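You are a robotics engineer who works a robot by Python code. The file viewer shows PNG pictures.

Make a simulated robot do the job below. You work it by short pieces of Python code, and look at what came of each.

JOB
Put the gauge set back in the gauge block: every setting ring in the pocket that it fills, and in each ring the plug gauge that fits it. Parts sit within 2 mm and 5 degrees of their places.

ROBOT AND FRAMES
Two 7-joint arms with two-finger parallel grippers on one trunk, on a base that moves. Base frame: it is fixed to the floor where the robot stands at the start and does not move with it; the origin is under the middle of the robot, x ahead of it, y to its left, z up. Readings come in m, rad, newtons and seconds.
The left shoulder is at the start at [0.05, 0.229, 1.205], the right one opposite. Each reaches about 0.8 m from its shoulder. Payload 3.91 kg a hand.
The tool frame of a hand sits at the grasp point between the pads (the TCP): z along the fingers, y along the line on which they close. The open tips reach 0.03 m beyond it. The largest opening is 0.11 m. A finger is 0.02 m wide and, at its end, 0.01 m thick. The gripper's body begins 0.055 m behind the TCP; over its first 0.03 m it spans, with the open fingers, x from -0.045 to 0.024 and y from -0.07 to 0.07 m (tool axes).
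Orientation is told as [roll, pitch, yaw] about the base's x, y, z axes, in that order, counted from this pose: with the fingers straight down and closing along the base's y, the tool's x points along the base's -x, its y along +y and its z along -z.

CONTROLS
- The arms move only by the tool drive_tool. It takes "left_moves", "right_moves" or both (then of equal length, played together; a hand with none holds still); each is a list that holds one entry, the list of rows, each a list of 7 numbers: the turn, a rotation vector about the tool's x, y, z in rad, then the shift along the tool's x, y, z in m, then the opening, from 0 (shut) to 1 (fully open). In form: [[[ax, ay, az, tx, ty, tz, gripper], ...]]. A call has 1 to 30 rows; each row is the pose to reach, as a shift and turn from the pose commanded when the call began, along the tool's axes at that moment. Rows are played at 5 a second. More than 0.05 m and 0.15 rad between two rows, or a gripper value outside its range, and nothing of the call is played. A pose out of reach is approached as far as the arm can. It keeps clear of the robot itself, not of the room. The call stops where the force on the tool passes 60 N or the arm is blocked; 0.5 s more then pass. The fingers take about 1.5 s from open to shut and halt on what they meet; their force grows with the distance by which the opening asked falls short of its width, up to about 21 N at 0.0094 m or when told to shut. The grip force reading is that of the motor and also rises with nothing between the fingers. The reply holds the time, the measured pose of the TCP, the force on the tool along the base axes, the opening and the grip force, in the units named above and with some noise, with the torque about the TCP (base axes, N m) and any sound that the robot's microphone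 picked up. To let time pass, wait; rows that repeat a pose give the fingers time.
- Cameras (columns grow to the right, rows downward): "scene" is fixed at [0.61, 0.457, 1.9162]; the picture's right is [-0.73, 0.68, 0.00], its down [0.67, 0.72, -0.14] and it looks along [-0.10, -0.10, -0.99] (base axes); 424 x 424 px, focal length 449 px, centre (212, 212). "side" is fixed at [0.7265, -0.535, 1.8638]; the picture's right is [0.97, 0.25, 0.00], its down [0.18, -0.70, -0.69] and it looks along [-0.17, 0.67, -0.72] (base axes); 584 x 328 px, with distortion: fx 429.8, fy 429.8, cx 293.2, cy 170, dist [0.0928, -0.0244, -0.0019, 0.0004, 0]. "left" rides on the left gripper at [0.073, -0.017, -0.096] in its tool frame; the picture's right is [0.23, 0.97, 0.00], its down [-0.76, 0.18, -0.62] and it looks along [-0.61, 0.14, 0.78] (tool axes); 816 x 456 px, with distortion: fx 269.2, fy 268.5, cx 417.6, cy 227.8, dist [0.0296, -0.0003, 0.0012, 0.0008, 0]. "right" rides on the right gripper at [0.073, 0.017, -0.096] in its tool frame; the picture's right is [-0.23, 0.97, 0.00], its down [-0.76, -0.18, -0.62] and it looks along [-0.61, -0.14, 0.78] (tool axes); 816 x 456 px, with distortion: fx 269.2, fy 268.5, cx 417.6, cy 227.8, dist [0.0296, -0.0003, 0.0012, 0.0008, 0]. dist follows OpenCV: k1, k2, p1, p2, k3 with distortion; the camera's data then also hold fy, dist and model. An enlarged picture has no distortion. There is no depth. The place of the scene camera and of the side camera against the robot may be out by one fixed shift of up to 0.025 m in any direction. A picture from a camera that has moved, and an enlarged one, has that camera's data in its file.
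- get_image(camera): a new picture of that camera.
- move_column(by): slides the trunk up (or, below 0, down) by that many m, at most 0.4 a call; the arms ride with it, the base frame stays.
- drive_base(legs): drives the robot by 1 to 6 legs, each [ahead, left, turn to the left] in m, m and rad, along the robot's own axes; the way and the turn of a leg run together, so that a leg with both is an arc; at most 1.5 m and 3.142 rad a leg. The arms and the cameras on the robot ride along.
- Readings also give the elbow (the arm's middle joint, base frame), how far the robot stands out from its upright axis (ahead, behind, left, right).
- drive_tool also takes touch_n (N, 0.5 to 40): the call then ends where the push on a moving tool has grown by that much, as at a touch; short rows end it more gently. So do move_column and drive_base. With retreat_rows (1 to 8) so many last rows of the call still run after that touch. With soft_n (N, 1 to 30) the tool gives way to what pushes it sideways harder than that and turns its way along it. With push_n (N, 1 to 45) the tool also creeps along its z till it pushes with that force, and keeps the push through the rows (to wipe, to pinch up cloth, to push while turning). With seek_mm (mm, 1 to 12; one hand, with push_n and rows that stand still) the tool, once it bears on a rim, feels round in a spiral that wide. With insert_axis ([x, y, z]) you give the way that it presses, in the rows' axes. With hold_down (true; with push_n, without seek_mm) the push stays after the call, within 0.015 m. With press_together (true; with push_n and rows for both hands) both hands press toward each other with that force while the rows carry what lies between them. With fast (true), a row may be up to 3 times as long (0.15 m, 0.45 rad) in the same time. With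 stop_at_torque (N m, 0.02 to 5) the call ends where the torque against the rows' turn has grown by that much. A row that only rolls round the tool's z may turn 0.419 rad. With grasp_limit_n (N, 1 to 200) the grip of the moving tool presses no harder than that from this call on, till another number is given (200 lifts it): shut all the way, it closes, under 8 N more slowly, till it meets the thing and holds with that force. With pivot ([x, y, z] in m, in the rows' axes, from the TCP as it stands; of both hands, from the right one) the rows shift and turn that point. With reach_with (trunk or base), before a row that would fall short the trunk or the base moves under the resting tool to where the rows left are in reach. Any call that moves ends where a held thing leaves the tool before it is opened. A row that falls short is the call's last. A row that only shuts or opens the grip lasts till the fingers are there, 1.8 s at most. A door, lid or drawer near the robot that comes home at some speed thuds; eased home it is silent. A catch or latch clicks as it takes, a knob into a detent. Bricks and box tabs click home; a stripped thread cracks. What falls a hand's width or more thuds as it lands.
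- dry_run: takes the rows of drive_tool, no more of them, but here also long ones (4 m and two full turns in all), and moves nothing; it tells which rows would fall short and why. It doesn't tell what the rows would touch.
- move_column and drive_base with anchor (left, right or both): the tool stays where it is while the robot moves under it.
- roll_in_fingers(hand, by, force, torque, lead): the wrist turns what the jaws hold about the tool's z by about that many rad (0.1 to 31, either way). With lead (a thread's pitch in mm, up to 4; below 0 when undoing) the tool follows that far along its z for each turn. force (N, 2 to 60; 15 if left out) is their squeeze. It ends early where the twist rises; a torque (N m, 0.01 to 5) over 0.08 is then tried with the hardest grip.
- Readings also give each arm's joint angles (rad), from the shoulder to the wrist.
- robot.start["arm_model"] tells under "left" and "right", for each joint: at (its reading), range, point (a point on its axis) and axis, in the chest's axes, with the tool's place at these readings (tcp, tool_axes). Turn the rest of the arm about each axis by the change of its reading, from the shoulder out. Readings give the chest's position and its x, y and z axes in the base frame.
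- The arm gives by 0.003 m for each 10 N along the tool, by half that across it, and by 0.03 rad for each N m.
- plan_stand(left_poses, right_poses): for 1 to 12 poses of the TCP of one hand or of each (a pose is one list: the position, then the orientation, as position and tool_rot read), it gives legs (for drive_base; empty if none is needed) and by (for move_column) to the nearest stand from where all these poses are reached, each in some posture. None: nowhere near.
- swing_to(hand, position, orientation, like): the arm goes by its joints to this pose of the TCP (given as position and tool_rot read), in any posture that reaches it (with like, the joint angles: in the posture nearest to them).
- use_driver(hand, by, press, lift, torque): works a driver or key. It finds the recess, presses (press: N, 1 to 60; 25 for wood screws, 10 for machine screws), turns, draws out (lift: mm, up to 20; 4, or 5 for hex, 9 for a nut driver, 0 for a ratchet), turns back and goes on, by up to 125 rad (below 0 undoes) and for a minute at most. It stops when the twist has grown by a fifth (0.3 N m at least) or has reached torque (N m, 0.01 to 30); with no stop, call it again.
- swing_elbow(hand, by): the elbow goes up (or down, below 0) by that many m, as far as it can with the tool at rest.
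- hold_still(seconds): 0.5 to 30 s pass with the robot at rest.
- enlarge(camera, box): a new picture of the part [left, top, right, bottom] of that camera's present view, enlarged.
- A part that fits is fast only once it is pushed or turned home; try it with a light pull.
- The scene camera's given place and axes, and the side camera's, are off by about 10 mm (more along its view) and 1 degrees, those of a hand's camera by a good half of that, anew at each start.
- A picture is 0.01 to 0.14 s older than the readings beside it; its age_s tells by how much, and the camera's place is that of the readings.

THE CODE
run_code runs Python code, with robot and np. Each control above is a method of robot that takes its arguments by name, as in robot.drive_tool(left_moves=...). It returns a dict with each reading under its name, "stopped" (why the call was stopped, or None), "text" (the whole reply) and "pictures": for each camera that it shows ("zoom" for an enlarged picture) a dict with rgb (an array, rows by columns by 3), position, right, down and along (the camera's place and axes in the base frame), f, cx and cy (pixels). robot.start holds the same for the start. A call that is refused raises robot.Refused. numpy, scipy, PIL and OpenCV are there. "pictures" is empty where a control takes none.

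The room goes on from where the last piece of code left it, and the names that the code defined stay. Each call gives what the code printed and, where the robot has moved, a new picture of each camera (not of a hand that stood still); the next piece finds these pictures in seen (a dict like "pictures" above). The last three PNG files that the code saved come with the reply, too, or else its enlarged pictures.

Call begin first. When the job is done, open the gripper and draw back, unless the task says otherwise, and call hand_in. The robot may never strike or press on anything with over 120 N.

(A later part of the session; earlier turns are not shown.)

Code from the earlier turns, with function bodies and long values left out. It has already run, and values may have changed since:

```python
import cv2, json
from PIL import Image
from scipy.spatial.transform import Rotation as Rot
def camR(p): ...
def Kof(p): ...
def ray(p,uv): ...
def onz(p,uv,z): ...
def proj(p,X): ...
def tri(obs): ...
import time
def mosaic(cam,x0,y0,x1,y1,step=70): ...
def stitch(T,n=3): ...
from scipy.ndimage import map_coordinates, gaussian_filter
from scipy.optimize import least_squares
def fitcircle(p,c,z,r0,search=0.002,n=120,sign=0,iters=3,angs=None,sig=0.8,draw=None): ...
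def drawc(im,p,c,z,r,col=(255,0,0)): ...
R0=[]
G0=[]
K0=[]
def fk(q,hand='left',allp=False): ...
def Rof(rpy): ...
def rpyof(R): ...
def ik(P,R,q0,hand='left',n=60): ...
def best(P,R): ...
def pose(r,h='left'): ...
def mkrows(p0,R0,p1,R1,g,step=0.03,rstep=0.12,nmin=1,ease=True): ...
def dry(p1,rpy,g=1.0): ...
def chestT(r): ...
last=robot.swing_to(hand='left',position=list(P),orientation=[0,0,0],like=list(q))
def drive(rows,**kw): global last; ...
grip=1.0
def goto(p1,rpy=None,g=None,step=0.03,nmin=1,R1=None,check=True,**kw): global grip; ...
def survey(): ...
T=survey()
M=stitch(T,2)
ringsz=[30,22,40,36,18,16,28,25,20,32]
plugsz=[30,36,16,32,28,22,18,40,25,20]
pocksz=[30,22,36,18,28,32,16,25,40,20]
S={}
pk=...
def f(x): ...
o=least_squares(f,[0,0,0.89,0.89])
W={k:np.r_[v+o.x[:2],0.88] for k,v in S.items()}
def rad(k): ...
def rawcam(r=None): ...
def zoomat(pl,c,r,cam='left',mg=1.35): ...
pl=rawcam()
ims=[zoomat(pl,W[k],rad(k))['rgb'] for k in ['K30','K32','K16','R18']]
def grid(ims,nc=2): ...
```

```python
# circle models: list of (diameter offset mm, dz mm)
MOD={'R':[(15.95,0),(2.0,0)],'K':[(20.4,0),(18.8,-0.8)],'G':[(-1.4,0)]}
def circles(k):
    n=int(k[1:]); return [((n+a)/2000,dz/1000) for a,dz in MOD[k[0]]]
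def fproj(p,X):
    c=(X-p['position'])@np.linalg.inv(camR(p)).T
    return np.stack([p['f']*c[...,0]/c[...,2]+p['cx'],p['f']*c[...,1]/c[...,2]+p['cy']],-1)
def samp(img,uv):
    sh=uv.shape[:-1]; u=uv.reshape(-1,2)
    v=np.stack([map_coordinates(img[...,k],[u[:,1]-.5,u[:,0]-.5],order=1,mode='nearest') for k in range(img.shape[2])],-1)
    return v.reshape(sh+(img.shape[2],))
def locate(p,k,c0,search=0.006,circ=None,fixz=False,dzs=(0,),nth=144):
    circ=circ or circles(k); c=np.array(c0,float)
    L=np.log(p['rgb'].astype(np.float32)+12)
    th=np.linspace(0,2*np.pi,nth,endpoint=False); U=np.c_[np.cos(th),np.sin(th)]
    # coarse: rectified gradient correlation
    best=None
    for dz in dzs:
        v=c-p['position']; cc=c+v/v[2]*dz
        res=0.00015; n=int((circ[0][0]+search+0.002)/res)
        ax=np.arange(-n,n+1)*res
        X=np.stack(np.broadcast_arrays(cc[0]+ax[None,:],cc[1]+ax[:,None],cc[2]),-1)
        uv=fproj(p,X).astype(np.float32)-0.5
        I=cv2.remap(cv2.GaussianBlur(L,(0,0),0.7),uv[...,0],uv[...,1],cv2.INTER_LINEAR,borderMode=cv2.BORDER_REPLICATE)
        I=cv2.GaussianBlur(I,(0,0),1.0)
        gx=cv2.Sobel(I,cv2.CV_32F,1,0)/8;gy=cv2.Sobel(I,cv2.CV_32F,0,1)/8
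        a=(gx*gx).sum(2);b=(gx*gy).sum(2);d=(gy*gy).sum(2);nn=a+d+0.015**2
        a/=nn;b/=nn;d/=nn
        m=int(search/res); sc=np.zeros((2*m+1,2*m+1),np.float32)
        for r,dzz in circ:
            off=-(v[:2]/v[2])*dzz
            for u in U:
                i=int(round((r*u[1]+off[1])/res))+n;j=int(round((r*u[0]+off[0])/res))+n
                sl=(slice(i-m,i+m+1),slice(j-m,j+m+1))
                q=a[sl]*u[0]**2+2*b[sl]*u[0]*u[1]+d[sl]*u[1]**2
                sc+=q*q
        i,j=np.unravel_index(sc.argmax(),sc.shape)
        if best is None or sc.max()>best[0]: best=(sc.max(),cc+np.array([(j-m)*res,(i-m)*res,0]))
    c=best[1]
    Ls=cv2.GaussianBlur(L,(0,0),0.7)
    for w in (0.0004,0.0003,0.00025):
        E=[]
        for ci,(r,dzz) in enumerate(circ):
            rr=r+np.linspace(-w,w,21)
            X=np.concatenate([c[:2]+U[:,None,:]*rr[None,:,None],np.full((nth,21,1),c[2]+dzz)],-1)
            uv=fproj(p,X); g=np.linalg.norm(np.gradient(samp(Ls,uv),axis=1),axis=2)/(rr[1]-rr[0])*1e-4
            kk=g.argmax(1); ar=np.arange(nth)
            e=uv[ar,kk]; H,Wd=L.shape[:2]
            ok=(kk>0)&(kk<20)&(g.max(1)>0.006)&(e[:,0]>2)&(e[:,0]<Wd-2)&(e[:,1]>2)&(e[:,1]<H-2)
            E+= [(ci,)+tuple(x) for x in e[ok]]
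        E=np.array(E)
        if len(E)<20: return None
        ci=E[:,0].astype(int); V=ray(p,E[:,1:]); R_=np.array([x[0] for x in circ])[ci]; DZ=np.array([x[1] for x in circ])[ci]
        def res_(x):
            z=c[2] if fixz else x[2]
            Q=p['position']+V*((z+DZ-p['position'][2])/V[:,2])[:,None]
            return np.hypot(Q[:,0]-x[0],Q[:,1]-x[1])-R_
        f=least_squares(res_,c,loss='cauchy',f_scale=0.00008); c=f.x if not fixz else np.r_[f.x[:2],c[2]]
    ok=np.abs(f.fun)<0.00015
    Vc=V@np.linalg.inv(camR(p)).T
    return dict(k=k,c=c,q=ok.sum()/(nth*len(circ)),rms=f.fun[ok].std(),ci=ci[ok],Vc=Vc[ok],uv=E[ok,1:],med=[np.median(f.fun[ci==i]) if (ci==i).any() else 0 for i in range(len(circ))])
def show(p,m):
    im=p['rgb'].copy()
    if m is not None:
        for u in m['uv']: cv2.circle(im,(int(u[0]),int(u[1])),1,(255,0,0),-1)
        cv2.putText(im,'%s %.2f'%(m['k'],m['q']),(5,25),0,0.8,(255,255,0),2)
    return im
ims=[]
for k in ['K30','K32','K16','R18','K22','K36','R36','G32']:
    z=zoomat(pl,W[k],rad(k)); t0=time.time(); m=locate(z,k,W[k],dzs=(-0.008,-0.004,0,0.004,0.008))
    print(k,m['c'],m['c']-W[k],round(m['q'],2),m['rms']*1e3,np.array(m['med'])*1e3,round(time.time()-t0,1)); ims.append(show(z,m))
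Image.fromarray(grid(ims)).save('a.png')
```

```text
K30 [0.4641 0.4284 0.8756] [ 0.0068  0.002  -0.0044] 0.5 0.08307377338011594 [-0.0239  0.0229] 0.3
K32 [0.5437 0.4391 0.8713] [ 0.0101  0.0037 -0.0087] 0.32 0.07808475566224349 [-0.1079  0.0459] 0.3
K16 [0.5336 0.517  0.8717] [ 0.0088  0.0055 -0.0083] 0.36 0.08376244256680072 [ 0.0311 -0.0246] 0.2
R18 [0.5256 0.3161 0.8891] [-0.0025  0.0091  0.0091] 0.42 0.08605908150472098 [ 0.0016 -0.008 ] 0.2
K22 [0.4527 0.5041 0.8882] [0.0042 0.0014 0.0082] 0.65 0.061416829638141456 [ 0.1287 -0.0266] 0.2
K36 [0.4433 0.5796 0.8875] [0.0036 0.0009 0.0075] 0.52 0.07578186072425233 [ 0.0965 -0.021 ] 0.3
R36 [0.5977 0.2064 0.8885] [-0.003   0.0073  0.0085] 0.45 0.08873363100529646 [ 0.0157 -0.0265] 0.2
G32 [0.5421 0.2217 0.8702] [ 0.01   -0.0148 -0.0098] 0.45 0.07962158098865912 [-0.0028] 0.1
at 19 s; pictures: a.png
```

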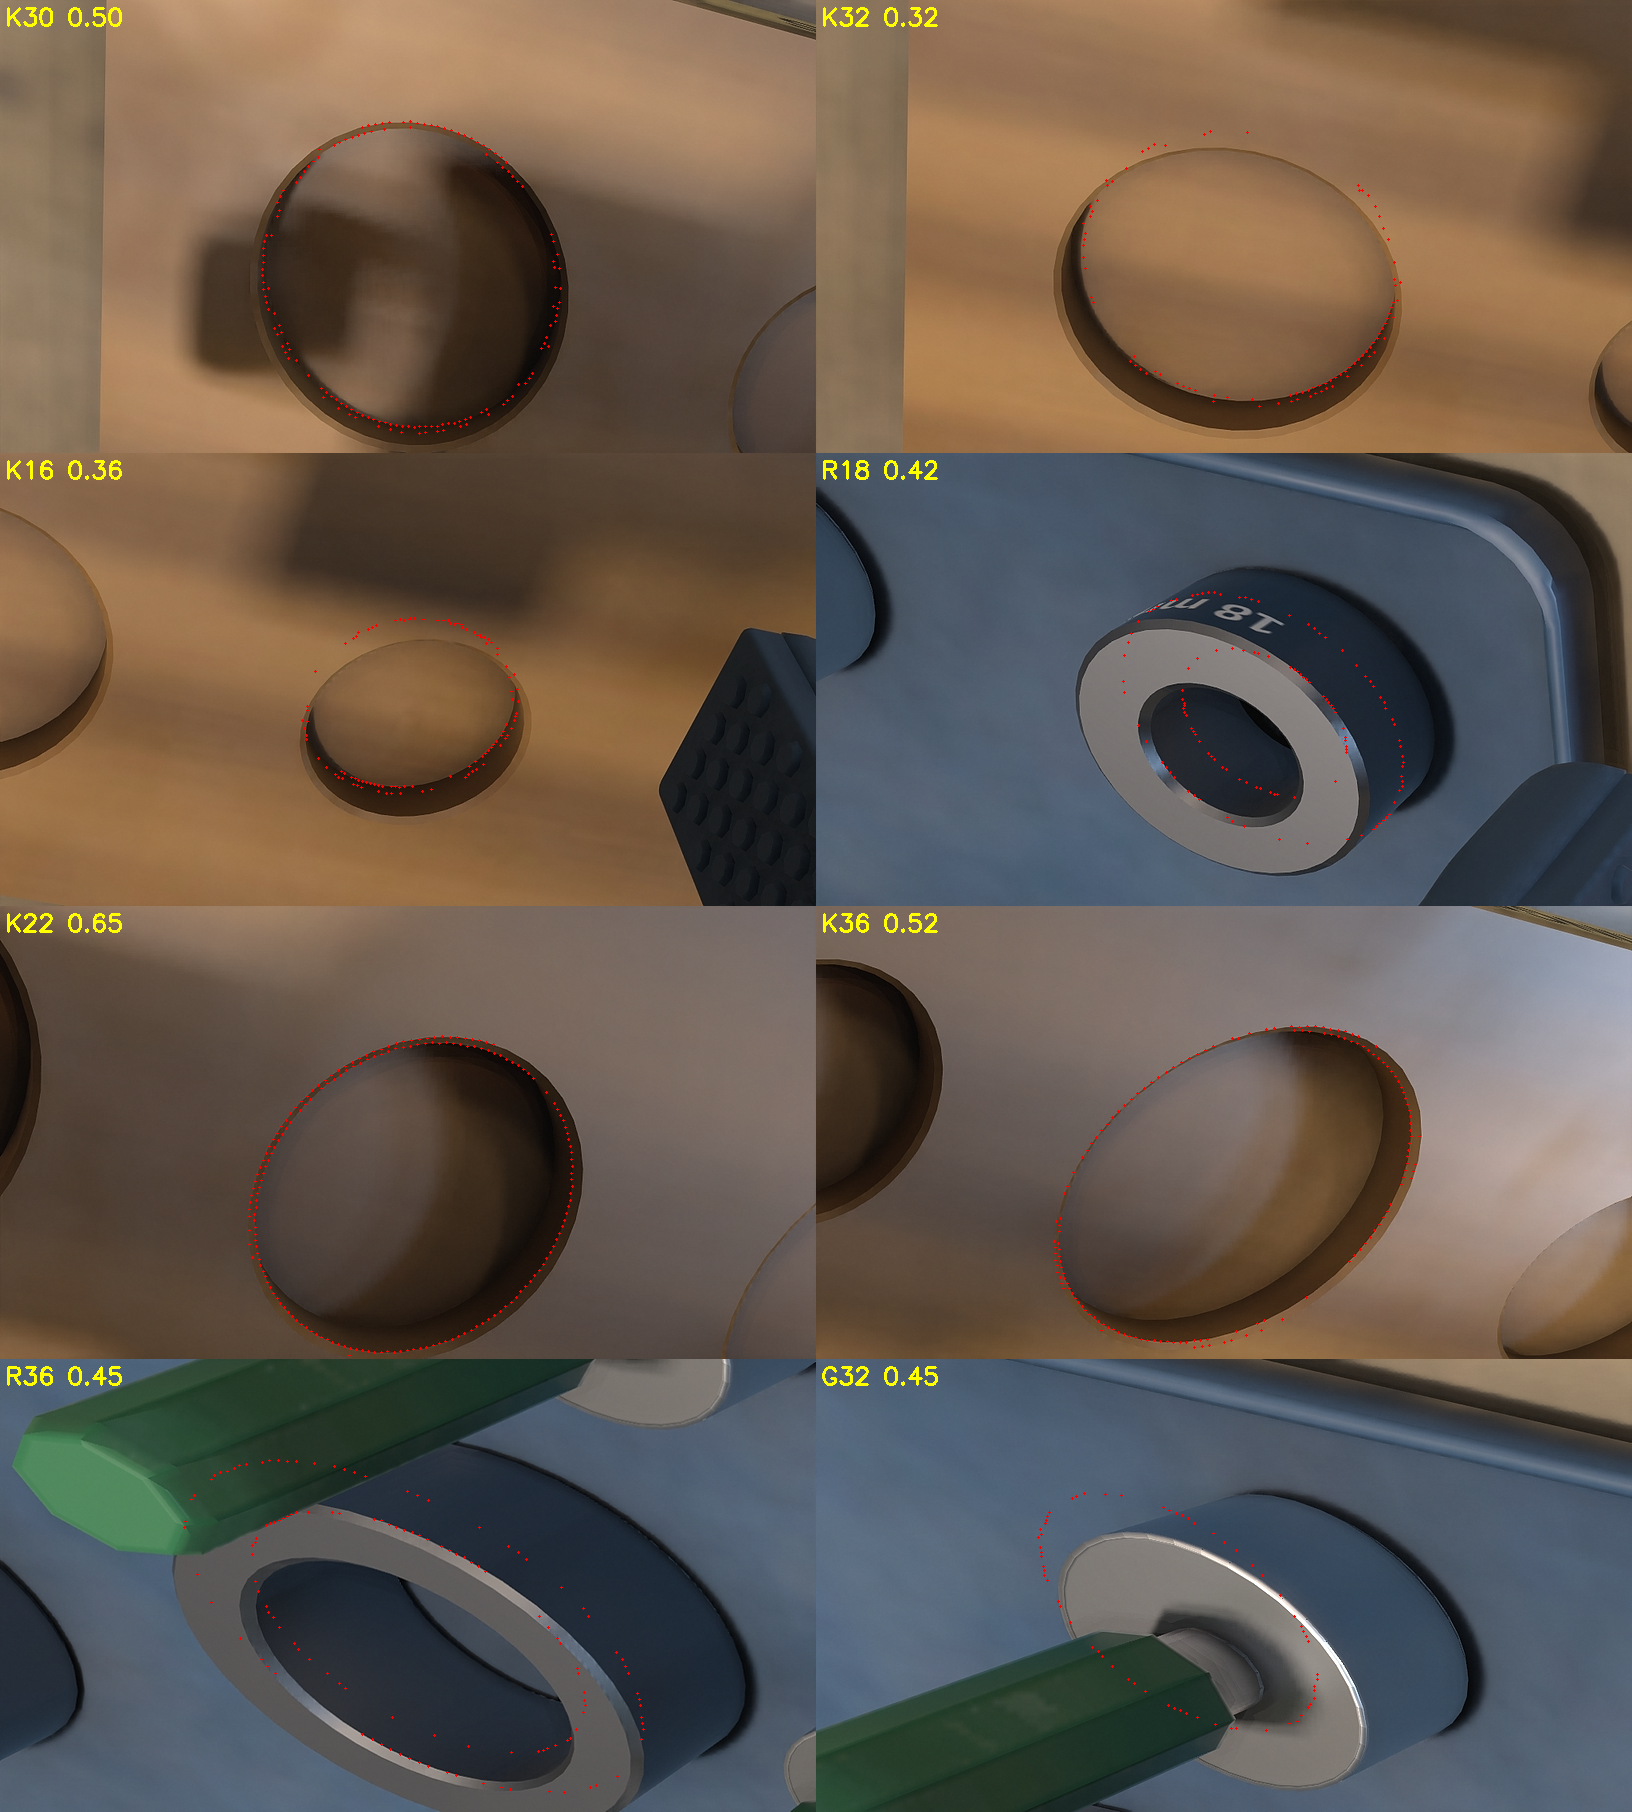

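```python
ims=[];ZS={}
for k in ['K30','K32','K16','R18','K22','K36','R36','G32']:
    z=zoomat(pl,W[k],rad(k)+0.008); ZS[k]=z; t0=time.time(); m=locate(z,k,W[k],search=0.016,dzs=np.arange(-0.016,0.021,0.003))
    print(k,m['c'],m['c']-W[k],round(m['q'],2),m['rms']*1e3,np.array(m['med'])*1e3,round(time.time()-t0,1)); ims.append(show(z,m))
Image.fromarray(grid(ims)).save('a.png')
```

```text
K30 [0.4617 0.4284 0.8905] [0.0044 0.0019 0.0105] 0.67 0.0785706167056695 [ 0.0615 -0.1244] 2.1
K32 [0.5373 0.4377 0.8892] [0.0037 0.0023 0.0092] 0.67 0.0731038395722081 [ 0.0397 -0.0428] 1.9
K16 [0.5281 0.5132 0.8878] [0.0034 0.0017 0.0078] 0.54 0.07171627897302828 [ 0.0588 -0.0056] 1.8
R18 [0.5321 0.3105 0.8896] [0.004  0.0036 0.0096] 0.9 0.06367164824802904 [-0.028   0.0468] 1.5
K22 [0.4525 0.5037 0.8894] [0.004  0.0011 0.0094] 0.74 0.08138326429239459 [ 0.0603 -0.084 ] 1.6
K36 [0.4434 0.5796 0.8878] [0.0036 0.0009 0.0078] 0.54 0.0771104711940254 [ 0.0523 -0.0144] 1.8
R36 [0.604  0.205  0.8909] [0.0033 0.0059 0.0109] 0.61 0.07837808107499378 [-0.012  0.011] 1.7
G32 [0.5322 0.2463 0.8946] [0.0001 0.0098 0.0146] 0.69 0.07785501325096895 [-0.0043] 0.8
at 19 s; pictures: a.png
```

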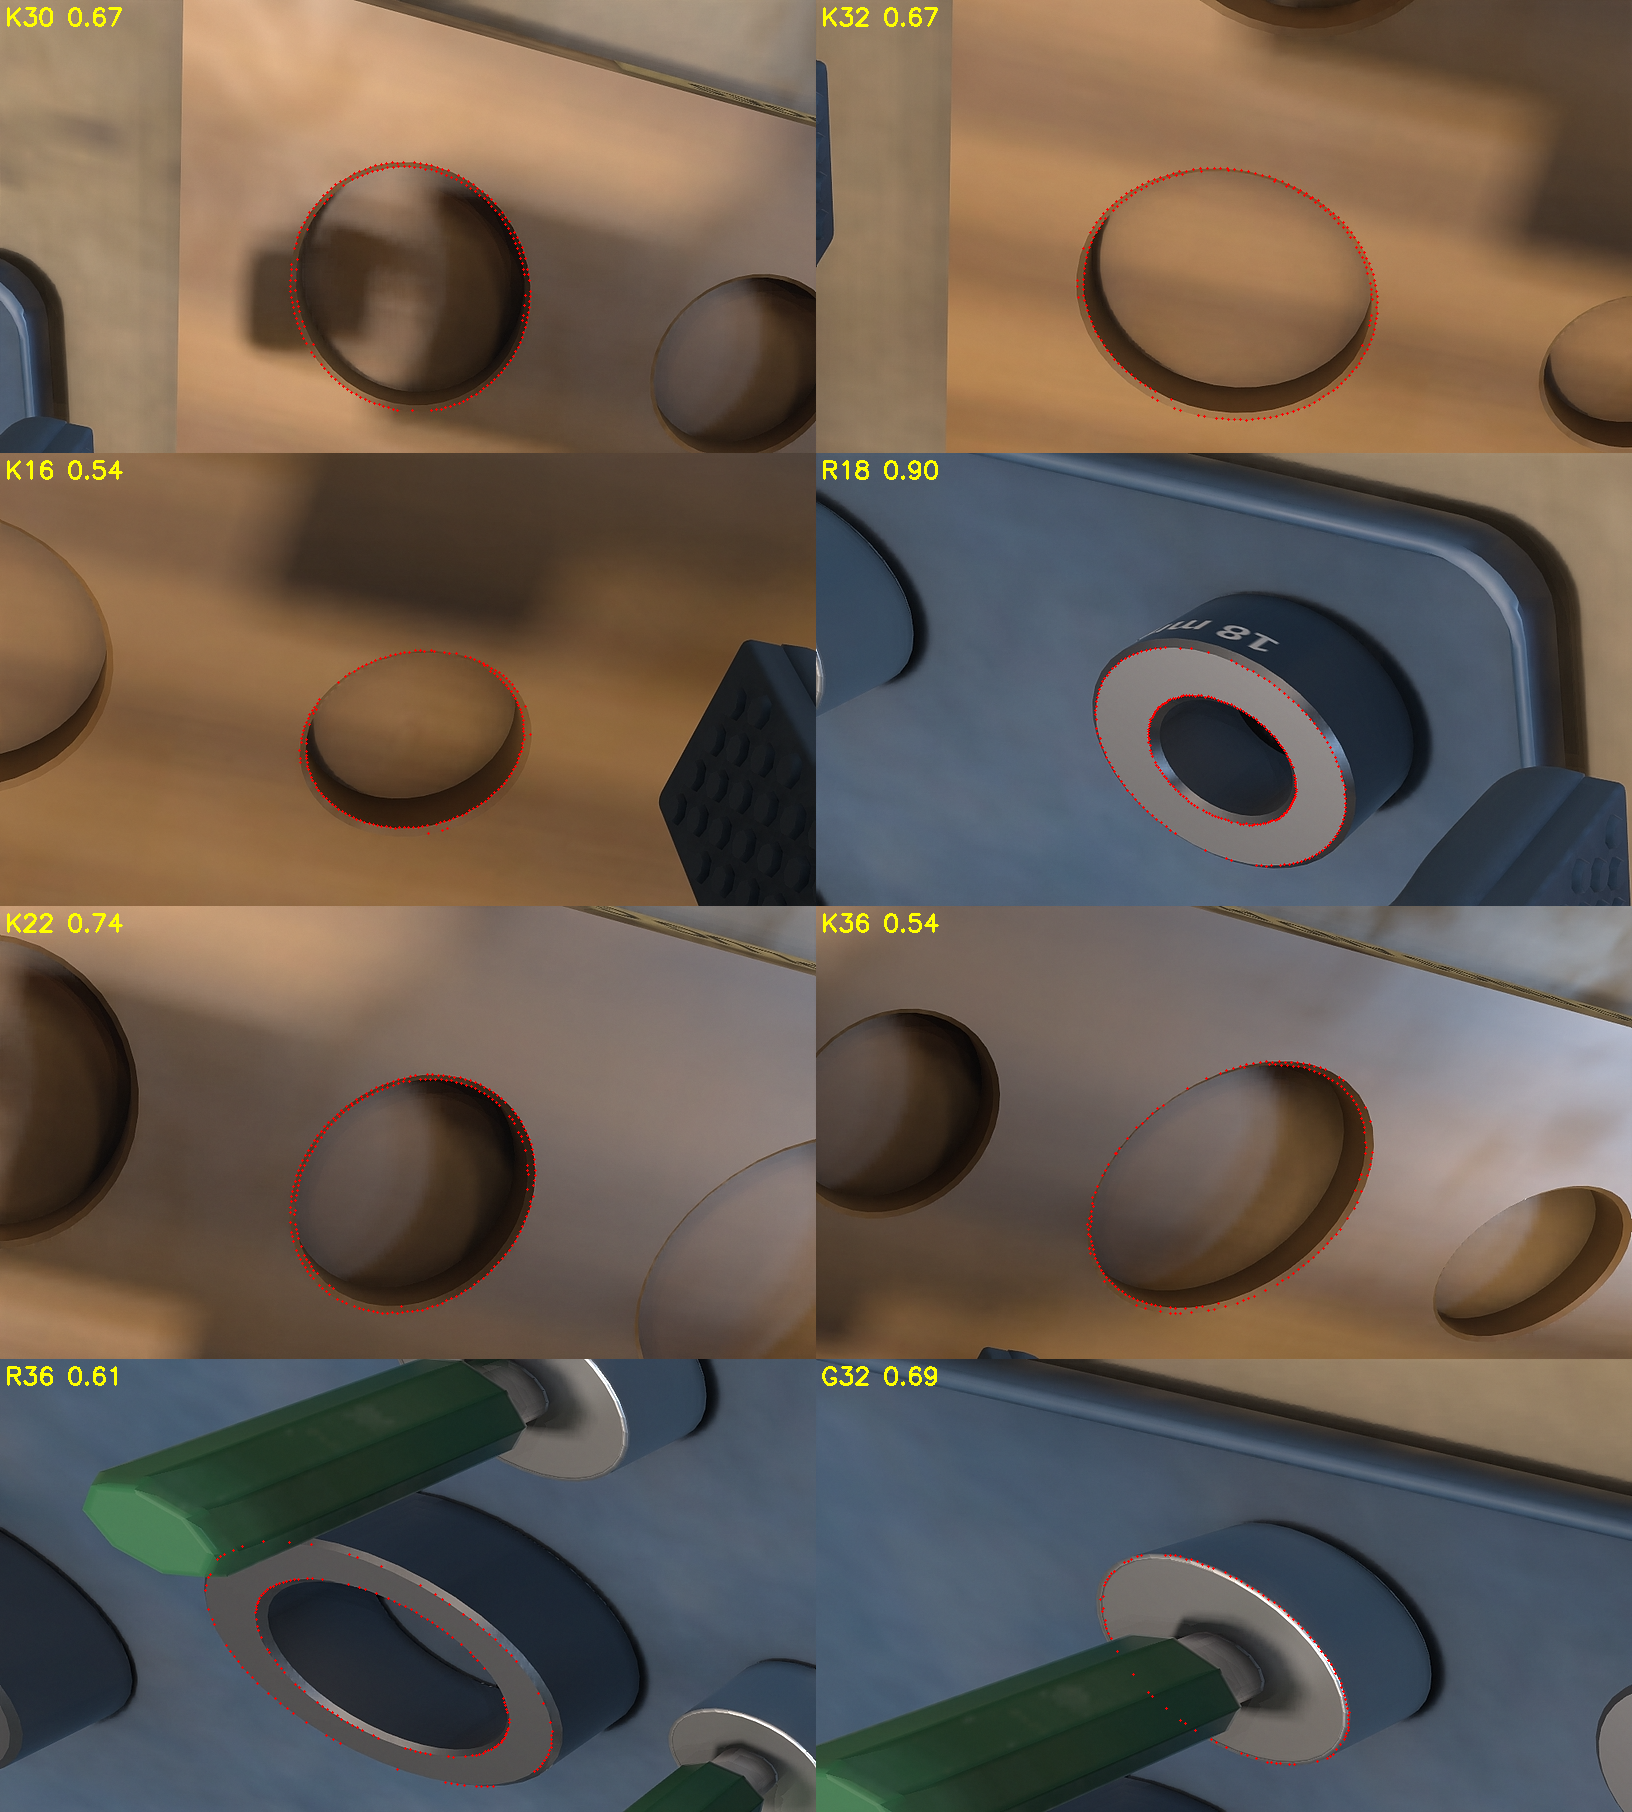

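```python
MOD={'R':[(16.0,0),(2.15,0)],'K':[(20.6,0),(18.6,-1.0)],'G':[(-1.4,0)]}
for k in W: W[k]=np.r_[W[k][:2]+[0.004,0.002],0.8895]
occ=np.zeros((456,816),np.uint8)
cv2.fillPoly(occ,[np.array([(0,456),(60,335),(105,265),(165,250),(230,183),(280,150),(305,152),(305,195),(262,280),(530,305),(500,222),(515,195),(535,198),(570,243),(615,320),(635,325),(710,456)])],1)
def visible(pl,k,c=None):
    c=W[k] if c is None else c; v=c-pl['position']; d=np.linalg.norm(v)
    if d>0.33 or -v[2]/d<0.72 or v@pl['along']<0.08: return False
    th=np.linspace(0,6.283,16); uv=proj(pl,np.c_[c[0]+rad(k)*np.cos(th),c[1]+rad(k)*np.sin(th),np.full(16,c[2])]).astype(int)
    ins=(uv[:,0]>0)&(uv[:,0]<816)&(uv[:,1]>0)&(uv[:,1]<456)
    return ins.all() and occ[uv[:,1],uv[:,0]].mean()<0.15
VIEWS=[]
def look(keys=None,search=0.012):
    pl=rawcam(); out=[]
    for k in (keys or W):
        if not visible(pl,k): continue
        z=zoomat(pl,W[k],rad(k)+0.004)
        if z is None: continue
        m=locate(z,k,W[k],search=search,dzs=np.arange(-0.009,0.0091,0.003))
        if m is None: continue
        m['img']=z; out.append(m)
    VIEWS.append(dict(pl={a:b for a,b in pl.items()},r={a:b for a,b in last.items() if a!='pictures'},ms=out))
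    print('view',len(VIEWS)-1,last['left_position'],last['left_tool_rot'])
    for m in out: print('  ',m['k'],((m['c']-W[m['k']])*1e3).round(1),round(m['q'],2),(np.array(m['med'])*1e3).round(2))
    return out
look()
for P,o_ in [((0.48,0.60,0.98),(0,0,0)),((0.46,0.70,0.98),(0,0,0.2)),((0.47,0.56,0.98),(0,0,1.3)),((0.49,0.60,0.98),(0,0,-1.4)),((0.49,0.52,1.0),(0,0,-2.7)),((0.49,0.52,1.0),(0,0,-1.2)),((0.50,0.52,1.0),(0,0.3,0))]:
    goto(P,o_); look()
```

```text
view 0 [0.4714, 0.448, 0.9984] [-0.002, 0.004, 0.117]
   R18 [ 0.5  1.1 -0.7] 0.95 [-0. -0.]
   K30 [ 0.4 -0.1  0.6] 0.97 [-0.  0.]
   K22 [ 0.  -0.8 -0.5] 0.98 [-0. -0.]
   K36 [-0.5 -1.5 -1.4] 0.73 [-0.02  0.01]
   K32 [-0.2  0.2 -0.4] 0.91 [ 0.01 -0.01]
   K16 [-0.8 -0.5 -1. ] 0.84 [-0.01  0.01]
view 1 [0.4802, 0.6039, 0.9839] [0.001, 0.0, 0.0]
   K22 [-0.9 -2.4  2.3] 0.94 [ 0. -0.]
   K36 [-1.  -3.3  1. ] 0.94 [0. 0.]
   K18 [-0.8 -3.7  0.4] 0.99 [0. 0.]
   K28 [-1.6 -3.7 -0.2] 0.76 [-0.01  0.01]
   K25 [-1.6 -3.   0.1] 0.95 [ 0. -0.]
   K40 [-1.9 -2.6 -1.2] 0.78 [0. 0.]
   K20 [-2.1 -3.  -1.7] 0.83 [0. 0.]
view 2 [0.4587, 0.6993, 0.9789] [-0.002, -0.001, 0.2]
   K18 [-0.2 -3.   0.8] 0.99 [-0.  0.]
   K28 [-1.  -2.7 -0.9] 0.94 [-0. -0.]
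   K40 [-1.4 -2.  -0.4] 0.78 [-0. -0.]
   K20 [-1.7 -2.4 -1.6] 0.88 [-0.01  0.02]
view 3 [0.4672, 0.5615, 0.9797] [0.005, -0.009, 1.301]
   K36 [ 2.8  3.1 -0.9] 0.92 [-0.  0.]
   K18 [ 3.   2.7 -1.5] 0.81 [-0.02  0.02]
   K16 [2.2 3.7 1.7] 0.98 [-0.  0.]
   K25 [2.1 3.2 0.3] 0.94 [ 0.   -0.01]
view 4 [0.4921, 0.5963, 0.9805] [-0.005, -0.008, -1.408]
   K22 [-4.7  2.5  0.7] 0.76 [-0.02  0.02]
   K36 [-5.1  1.2  0.8] 0.93 [-0. -0.]
   K16 [-5.6  2.5 -0.6] 0.81 [-0.02  0.02]
   K25 [-5.8  1.5 -0.5] 0.98 [0. 0.]
view 5 [0.4903, 0.5207, 0.9992] [-0.002, 0.006, -2.694]
   K30 [-3.2  5.7 -2.7] 0.75 [0. 0.]
   K22 [-3.7  4.8 -1.8] 0.97 [-0.  0.]
   K36 [-4.   4.1 -0.7] 0.83 [-0.  0.]
   K18 [-3.6  3.3  1. ] 0.87 [0. 0.]
   K32 [-4.1  5.6 -2.7] 0.95 [-0. -0.]
   K16 [-4.4  5.2 -1. ] 0.96 [-0.  0.]
view 6 [0.4904, 0.5189, 1.0] [0.006, 0.0, -1.201]
   K30 [-4.2  1.7  0. ] 0.76 [-0.  0.]
   K22 [-4.6  1.   0.9] 0.99 [-0.  0.]
   K32 [-5.2  2.1 -0.8] 0.77 [-0.  0.]
   K16 [-5.4  1.3 -0.5] 0.99 [-0.  0.]
   K25 [-5.8  0.7 -0. ] 0.94 [ 0. -0.]
view 7 [0.5007, 0.5216, 0.9995] [-0.003, 0.305, 0.003]
   R18 [ 1.3  0.3 -0.6] 0.96 [-0.  0.]
   K30 [ 1.  -1.3  1.2] 0.97 [-0.  0.]
   K22 [ 0.4 -2.4  0.3] 1.0 [0. 0.]
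   K36 [-0.3 -3.  -0.8] 0.94 [ 0. -0.]
   K18 [-0.6 -3.5 -1.5] 0.95 [-0.02  0.02]
   K16 [-0.6 -1.7 -0.6] 0.98 [0. 0.]
   K25 [-1.1 -2.2 -1.8] 0.94 [0. 0.]
at 37 s; pictures: scene, left, side, 160_zoom.png, 161_zoom.png, 162_zoom.png
```

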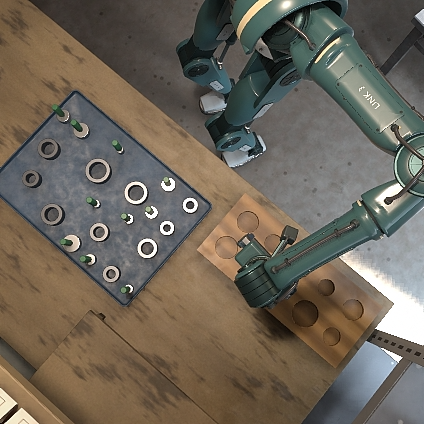

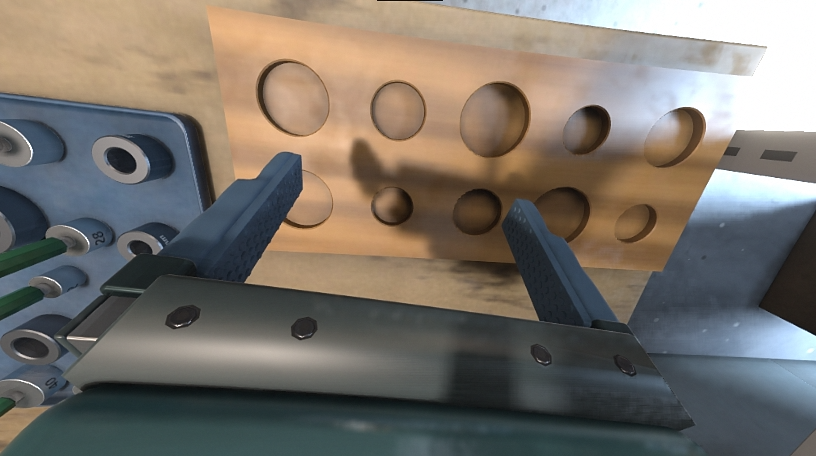

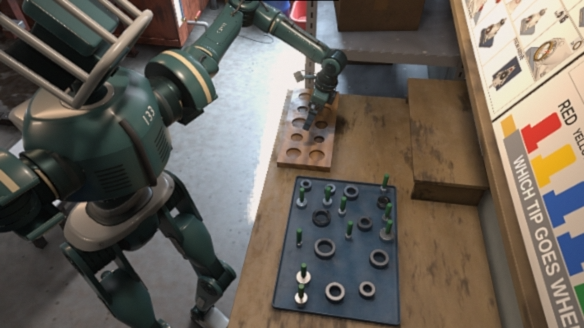

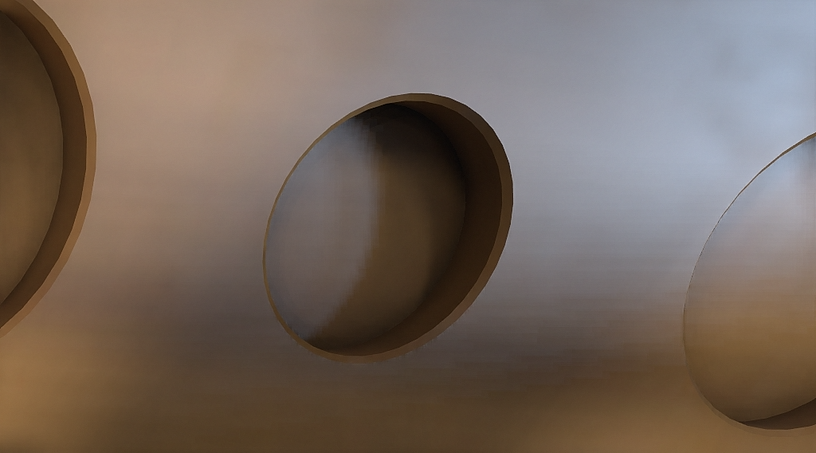

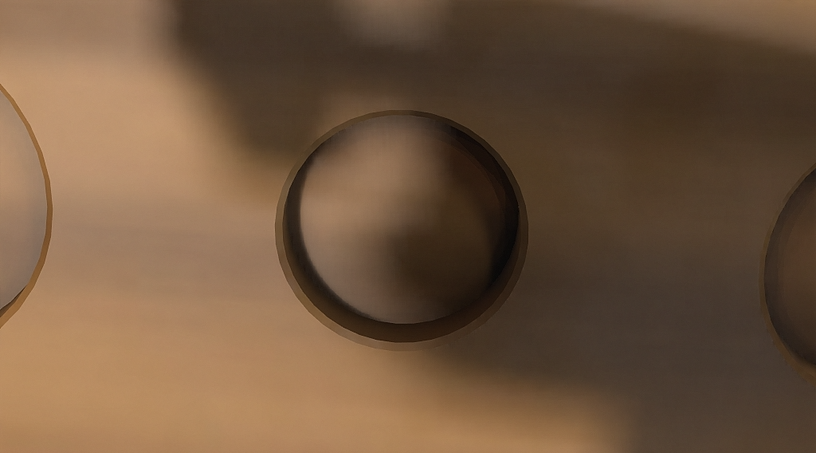

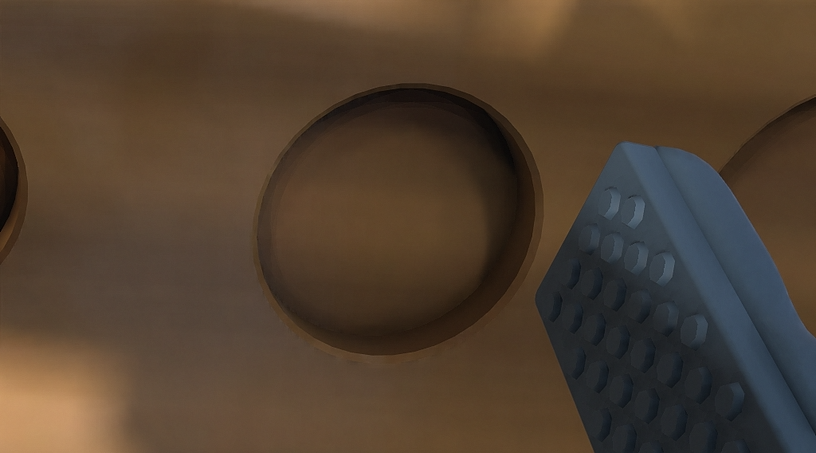

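```python
goto((0.52,0.45,1.04),(0,0,0))
for P,o_ in [((0.58,0.29,1.03),(0,0,0)),((0.60,0.13,1.03),(0,0,0)),((0.63,-0.02,1.03),(0,0,-0.2)),((0.73,0.05,1.03),(0,0,-0.3)),((0.73,0.17,1.03),(0,0,-0.3)),((0.72,0.30,1.03),(0,0,0)),((0.66,0.22,1.03),(0,0,1.2)),((0.65,0.2,1.03),(0,0,-0.3)),((0.65,0.2,1.03),(0,0,-1.6)),((0.64,0.22,1.03),(0,0,-2.9))]:
    goto(P,o_); look()
goto((0.6,0.3,1.03),(0,0,0))
Image.fromarray(grid([cv2.resize(show(m['img'],m),None,fx=.5,fy=.5) for v in VIEWS[8:11] for m in v['ms']],4)).save('a.png')
```

```text
view 8 [0.581, 0.2878, 1.028] [-0.002, -0.004, -0.003]
   R40 [-1.9  2.2  0.1] 0.73 [ 0. -0.]
   R36 [-1.7  0.5 -1.7] 0.92 [ 0.02 -0.  ]
   R18 [-1.6 -0.7 -2.7] 1.0 [ 0.   -0.02]
   R16 [-1.9 -0.4 -3.9] 0.92 [-0.02  0.02]
   R28 [-2.1 -0.2 -4.3] 0.88 [ 0.02 -0.03]
   G16 [-2.5  5.2  5. ] 0.69 [-0.]
   G32 [-1.9 -0.1 -0.9] 0.78 [-0.]
   G28 [-6.4 -0.2  6.3] 0.83 [-0.]
   G22 [-10.8   1.7   9.5] 0.73 [0.]
   K32 [-2.1 -1.3 -2.6] 0.76 [ 0.02 -0.01]
view 9 [0.5993, 0.1327, 1.033] [-0.001, 0.005, 0.002]
   R40 [-1.6  3.  -3. ] 0.89 [-0.  0.]
   R36 [-1.7  2.3 -4.4] 0.84 [-0. -0.]
   R18 [-1.9  1.5 -5. ] 0.93 [-0.   -0.03]
   R16 [-2.1  1.7 -5.7] 0.89 [ 0. -0.]
   R25 [-2.1  2.4 -5.5] 0.81 [-0. -0.]
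   G30 [-4.8 12.   9.2] 0.84 [0.01]
   G36 [-2.6  5.5  1.3] 0.75 [0.]
   G16 [ 11.8  -2.8 -12.6] 0.62 [0.01]
   G32 [-1.8 -3.4  2.5] 0.74 [0.01]
   G28 [-3.6 -1.5 -2.8] 0.64 [-0.01]
   G22 [-10.   -6.3   8.5] 0.53 [-0.]
   G18 [-12.4  -1.4   9.7] 0.65 [0.]
view 10 [0.6262, -0.0238, 1.0304] [0.0, 0.006, -0.202]
   R30 [-1.8  3.5 -4.8] 0.91 [-0.    0.02]
   R22 [-2.2  3.2 -5.9] 0.84 [ 0. -0.]
   R40 [-1.6  2.6 -6.1] 0.77 [-0.01  0.02]
   G30 [-3.7  3.8  5.8] 0.76 [-0.]
   G36 [-2.7  0.9  1.8] 0.8 [0.]
   G16 [ -2.6 -17.4  10.5] 0.39 [-0.01]
view 11 [0.7315, 0.0519, 1.0302] [0.002, -0.005, -0.301]
   R30 [-3.   4.  -1.3] 0.97 [ 0. -0.]
   R22 [-3.5  3.5 -3. ] 0.88 [-0.02  0.  ]
   R25 [-3.8  1.8 -4.7] 0.86 [ 0.01 -0.01]
   R32 [-3.6  2.6 -4.8] 0.91 [ 0. -0.]
   G18 [-5.7 -6.9 13.7] 0.76 [-0.]
   G40 [-7.5 -3.   0.4] 0.64 [0.]
   G25 [-10.5  -9.1   5.4] 0.61 [-0.]
view 12 [0.7282, 0.1693, 1.0281] [-0.007, -0.006, -0.302]
   R30 [-1.6  5.3 -0.7] 0.85 [0. 0.]
   R25 [-2.7  2.2 -3.9] 0.99 [0.   0.03]
   R20 [-3.3  1.9 -4.7] 0.93 [ 0. -0.]
   R32 [-2.6  3.2 -3.5] 0.82 [ 0.01 -0.  ]
   G18 [ 8.7 -3.1 -1.3] 0.58 [0.]
   G40 [-6.8  1.4  1.7] 0.83 [-0.]
   G25 [-8.3 -1.7  3.8] 0.7 [-0.]
   G20 [-10.9 -11.6  10. ] 0.67 [-0.01]
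view 13 [0.7196, 0.3019, 1.0327] [0.001, 0.004, 0.003]
   R28 [-2.4  0.4 -1.6] 0.97 [ 0.   -0.02]
   R25 [-2.3  1.4 -1.2] 0.99 [ 0. -0.]
   R20 [-2.5  0.9 -3.1] 0.92 [-0.02  0.02]
   R32 [-2.5  2.7 -0.5] 0.83 [-0.01  0.  ]
   G18 [-4.5  9.6 14.5] 0.67 [0.]
   G25 [-8.3  2.4  6.3] 0.66 [0.]
   G20 [-10.7  -4.9  12.2] 0.82 [-0.]
view 14 [0.6631, 0.2201, 1.0275] [0.002, -0.004, 1.208]
   R36 [ 2.5  5.1 -3.4] 0.93 [ 0.05 -0.05]
   R18 [ 1.8  4.7 -6.1] 0.9 [-0.   -0.02]
   R16 [ 1.8  4.8 -5.3] 0.92 [ 0. -0.]
   R28 [ 1.7  5.  -4.8] 0.89 [ 0. -0.]
   R25 [ 1.8  5.4 -2.4] 0.95 [-0.02  0.02]
   R20 [ 1.2  4.9 -3. ] 0.88 [ 0. -0.]
   G32 [ 5.1  1.9 -1.8] 0.53 [-0.]
   G28 [3.6 0.4 0.8] 0.76 [-0.]
   G22 [ 1.9 -1.6  9.8] 0.88 [-0.]
   G18 [-1.2  2.9  5.3] 0.68 [0.]
   G40 [-0.4  4.2  0. ] 0.66 [-0.01]
view 15 [0.649, 0.1999, 1.0311] [-0.001, -0.008, -0.309]
   R40 [-2.8  2.8 -2.7] 0.94 [ 0. -0.]
   R36 [-3.1  1.6 -3.2] 0.97 [ 0.03 -0.03]
   R16 [-3.6  0.8 -4.3] 0.91 [0. 0.]
   R28 [-3.7  1.2 -5.4] 0.92 [ 0.02 -0.  ]
   R25 [-3.4  1.9 -5.2] 0.78 [ 0.   -0.03]
   G36 [-2.9 10.7  5.6] 0.81 [-0.]
   G28 [-4.4 -1.7  3.2] 0.64 [-0.]
   G22 [-8.4 -1.1  9.1] 0.86 [0.]
   G18 [-10.    4.1   8.3] 0.62 [0.]
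   G40 [-10.1   2.    0.2] 0.79 [0.]
   G25 [-13.9  -0.8   4. ] 0.56 [-0.01]
view 16 [0.6488, 0.2001, 1.0308] [-0.004, 0.005, -1.599]
   R40 [-5.1  5.3 -3.6] 0.88 [ 0.01 -0.  ]
   R36 [-5.2  4.6 -1.7] 0.94 [ 0.   -0.02]
   R25 [-5.7  4.7 -3.2] 0.94 [-0.    0.01]
   G16 [ 0.8 15.8 11.7] 0.65 [-0.]
   G32 [-2.9  4.2  1.6] 0.68 [-0.]
   G22 [-6.4  5.9 11.5] 0.85 [-0.]
   G18 [-8.9 12.5 13.3] 0.78 [0.]
   G40 [-10.2   6.8   1.9] 0.7 [-0.]
   G25 [-12.5   4.9   5.9] 0.79 [-0.01]
view 17 [0.6402, 0.2194, 1.0282] [0.0, -0.001, -2.899]
   R36 [-3.3  9.6 -3.8] 0.95 [ 0.02 -0.02]
   R16 [-3.6  8.7 -1.5] 0.93 [-0.01  0.02]
   G16 [ 0.3 11.8  6.2] 0.47 [0.01]
   G32 [ 0.6  8.6 -0.7] 0.83 [-0.]
   G28 [-1.3  8.3  0.2] 0.74 [0.]
   G22 [ 0.   9.6 10.6] 0.83 [0.]
   G18 [-1.5 16.1 13. ] 0.82 [-0.01]
at 64 s; pictures: scene, left, side, a.png
```

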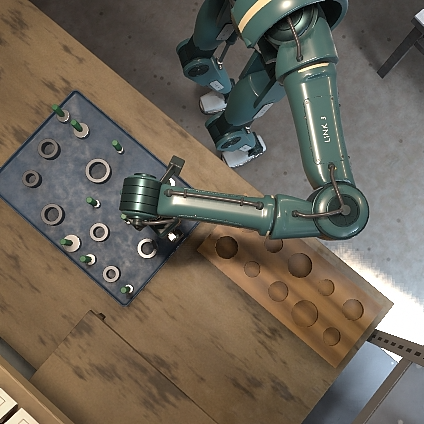

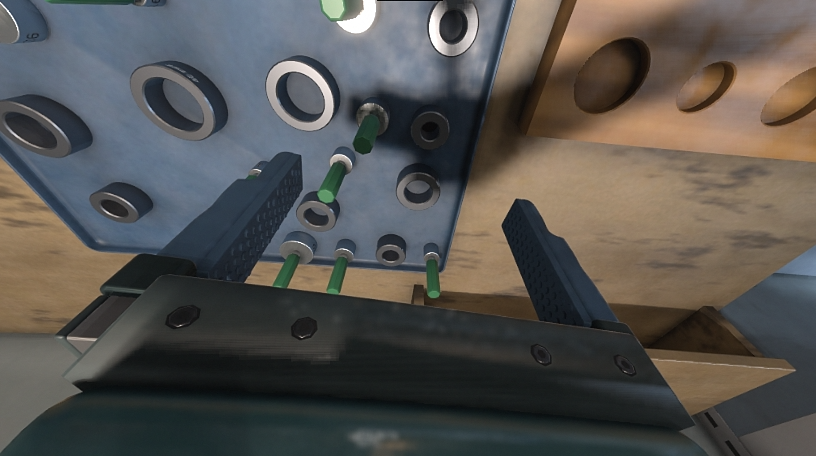

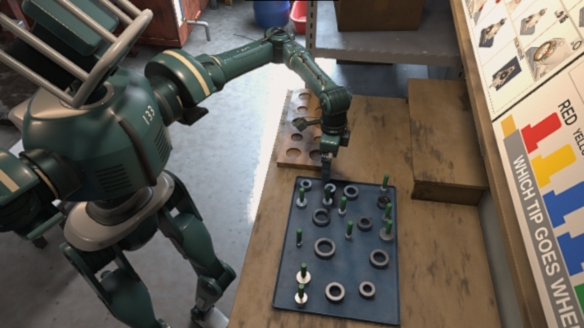

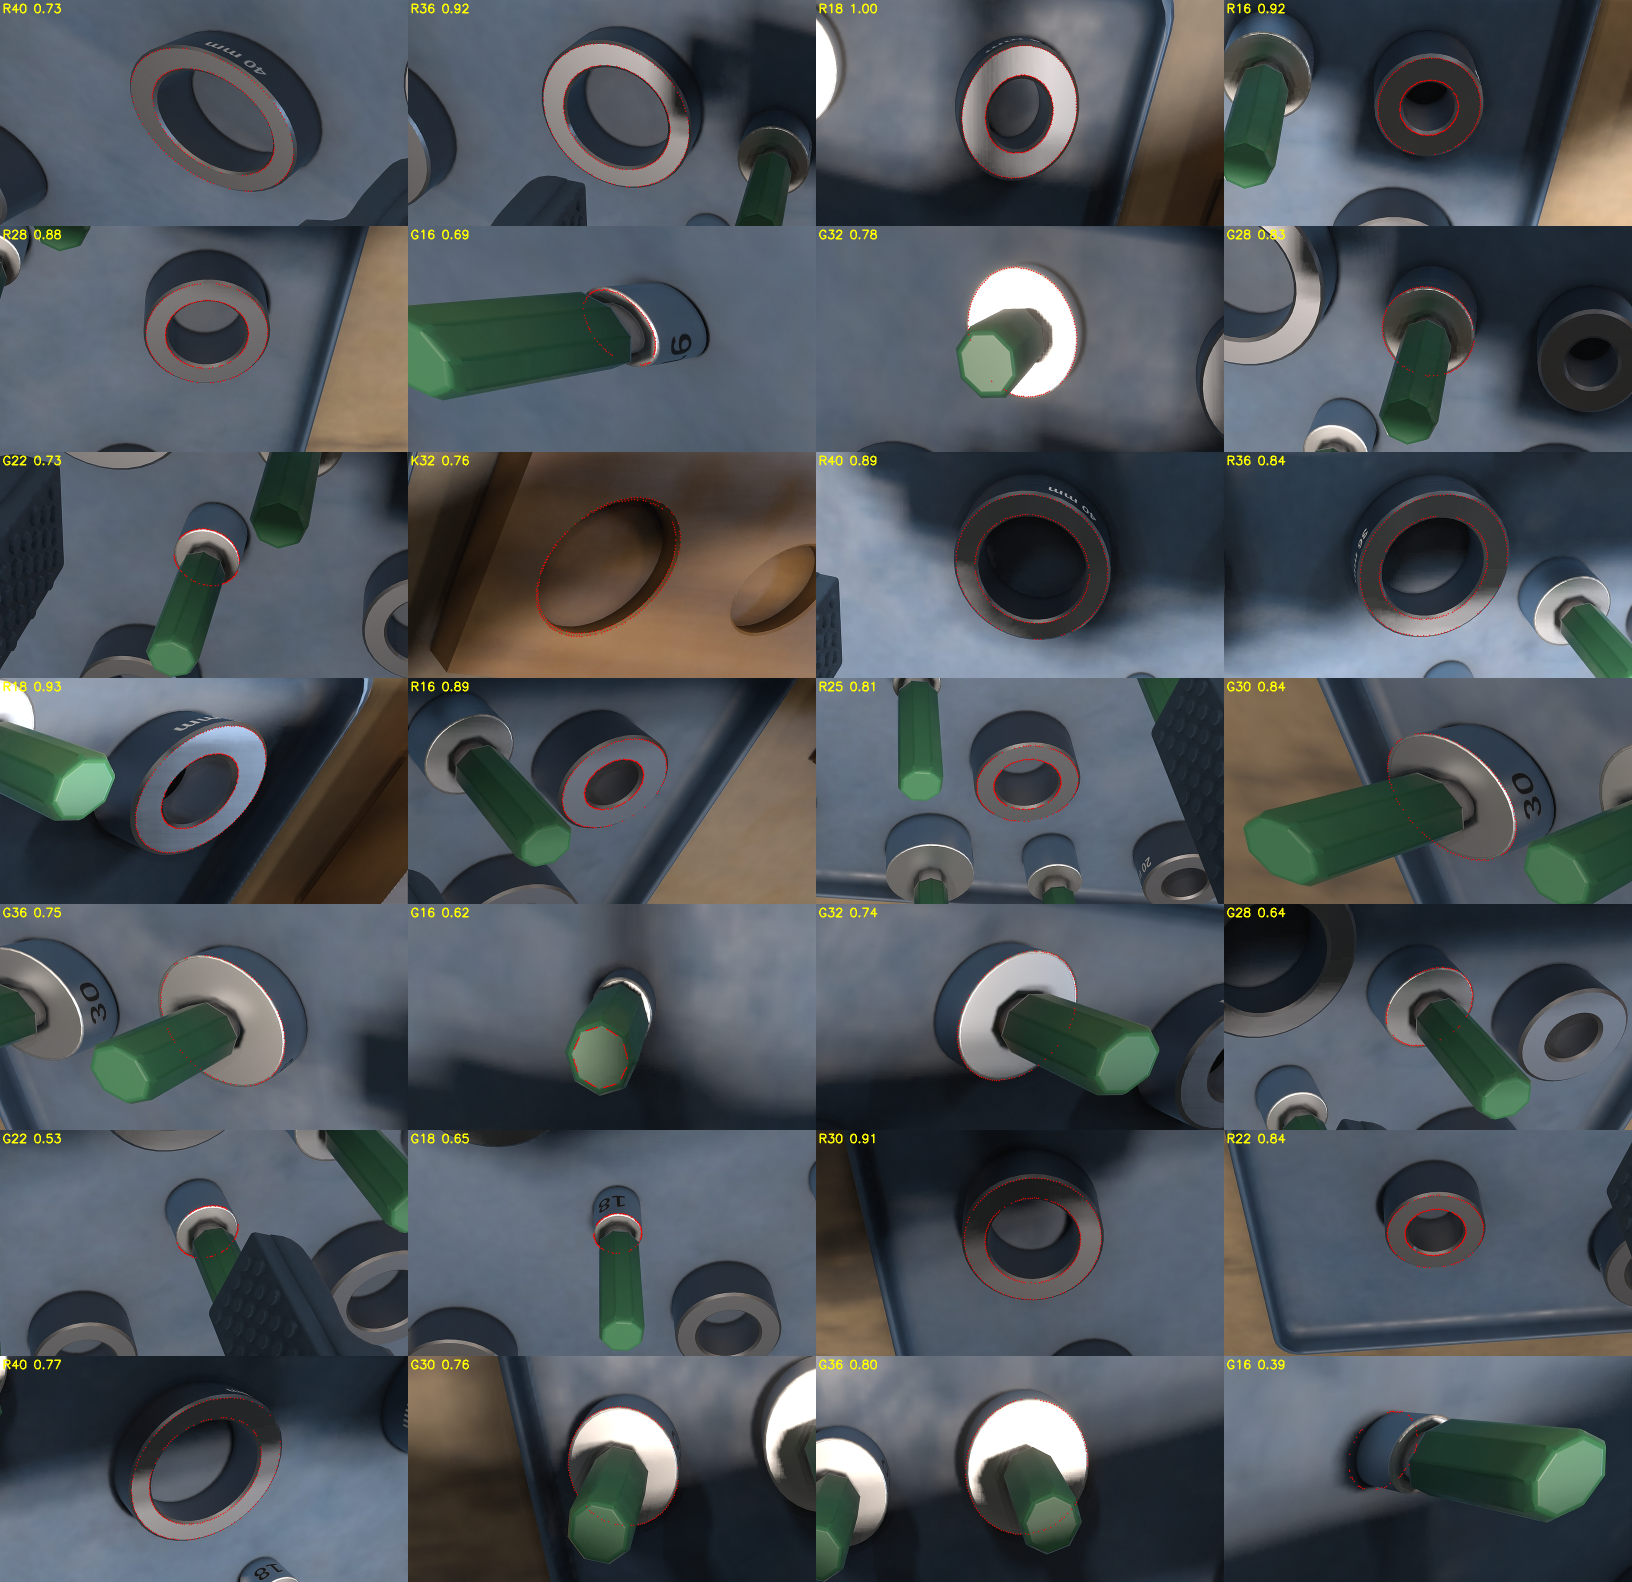

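```python
from scipy.sparse import lil_matrix
keys=[k for k in W if k[0] in 'RK']
def orth(R):
    u,_,v=np.linalg.svd(R); return u@v
OB=[(vi,m) for vi,v in enumerate(VIEWS) for m in v['ms'] if m['k'][0] in 'RK' and m['q']>0.74]
nv=len(VIEWS); nk=len(keys)
def unpack(x): return x[:6],x[6:8],x[8:12],x[12:12+2*nk].reshape(nk,2),x[12+2*nk:].reshape(nv,6)
def corr(p,he,dv=np.zeros(6)):
    R=orth(camR(p)); pos=p['position']+R@he[:3]; R=R@Rot.from_rotvec(he[3:]).as_matrix()
    tcp=p['position']+orth(camR(p))@TCPc
    Rd=Rot.from_rotvec(dv[3:]).as_matrix()
    return tcp+dv[:3]+Rd@(pos-tcp),Rd@R
# nominal camera in tool frame
A=[];B=[]
for v in VIEWS:
    p_,R_=pose(v['r']); A.append(R_.T@(v['pl']['position']-p_)); B.append(R_.T@camR(v['pl']))
A=np.array(A);print(A.mean(0),A.std(0)); Rtc=orth(np.mean(B,0)); print(Rtc,np.std(B,0).max()); ptc=A.mean(0); TCPc=-Rtc.T@ptc
def resid(x,sp=0.001,sr=0.003):
    he,zz,dd,xy,dv=unpack(x); out=[]
    C=[corr(v['pl'],he,dv[i]) for i,v in enumerate(VIEWS)]
    for vi,m in OB:
        pos,R=C[vi]; V=m['Vc'][::4]@R.T; ci=m['ci'][::4]; k=m['k']; t=0 if k[0]=='R' else 1
        cs=np.array(circles(k)); r=cs[ci,0]+dd[2*t+ci]/2; z=zz[t]+cs[ci,1]
        Q=pos+V*((z-pos[2])/V[:,2])[:,None]
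        out.append((np.hypot(*(Q[:,:2]-xy[keys.index(k)]).T)-r)/0.0002)
    out.append((dv[:,:3]/sp).ravel());out.append((dv[:,3:]/sr).ravel())
    return np.concatenate(out)
x0=np.r_[np.zeros(6),0.886,0.889,np.zeros(4),np.array([W[k][:2] for k in keys]).ravel(),np.zeros(nv*6)]
sol=least_squares(resid,x0,x_scale=0.001)
he,zz,dd,xy,dv=unpack(sol.x)
print('he',he,'z',zz,'dd',dd*1e3,'rms',np.std(sol.fun[:-nv*6])*0.2)
print((dv*1e3).round(1))
for k,c in zip(keys,xy): print(k,c)
```

```text
[ 0.0731 -0.017  -0.0951] [0.0008 0.0009 0.0006]
[[ 0.2271 -0.7614 -0.6072]
 [ 0.9739  0.1772  0.142 ]
 [-0.0005 -0.6236  0.7818]] 0.0017415780134191752
he [ 0.0024 -0.0043  0.0023 -0.0107  0.0056  0.0068] z [0.8833 0.8853] dd [-0.0146 -0.0142  0.1394  0.1412] rms 0.0564479228581406
[[-0.5 -0.5 -0.6  0.  -0.1 -1.3]
 [ 0.   1.5 -0.7 -0.6 -0.2  1.7]
 [ 0.1  1.1  0.   0.9 -1.1 -1.1]
 [-0.5 -1.1 -0.3 -1.   2.   0.6]
 [-0.1 -0.6 -0.3  0.1 -0.6 -1.1]
 [ 0.2  0.9  1.1  0.7  1.2 -1.1]
 [-0.3 -0.4 -0.3 -0.  -0.6 -0.7]
 [-0.   0.8 -0.2  0.2 -0.5 -1.3]
 [ 0.5  0.4  0.   1.9  0.4  0.7]
 [ 0.6 -0.8  0.   0.5 -0.2  0.9]
 [ 0.1  0.3  1.   0.9  0.8  2.5]
 [ 0.3  0.   0.1  0.1 -1.   0.9]
 [-0.3 -0.7  0.4 -1.3  2.8 -0.6]
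 [ 0.2 -0.  -0.8 -1.7 -0.5  0.6]
 [-0.1 -0.8  0.1 -0.6  0.4 -0.5]
 [ 0.5 -0.4  0.9 -0.8  0.9 -0.2]
 [-0.7  0.5 -0.5 -0.8  1.6  0.8]
 [-0.1 -0.2  0.1 -0.5  1.  -0.7]]
R30 [ 0.684  -0.0122]
R22 [0.7595 0.0154]
R40 [0.6333 0.1071]
R36 [0.6029 0.2066]
R18 [0.5305 0.3132]
R16 [0.605 0.316]
R28 [0.6688 0.3199]
R25 [0.7251 0.2175]
R20 [0.7672 0.3074]
R32 [0.7777 0.1128]
K30 [0.4602 0.4317]
K22 [0.4511 0.5072]
K36 [0.4421 0.5827]
K18 [0.433  0.6582]
K28 [0.424  0.7337]
K32 [0.5356 0.4408]
K16 [0.5266 0.5163]
K25 [0.5176 0.5918]
K40 [0.5085 0.6673]
K20 [0.4994 0.7427]
at 64 s; pictures: none, as the robot has not moved
```

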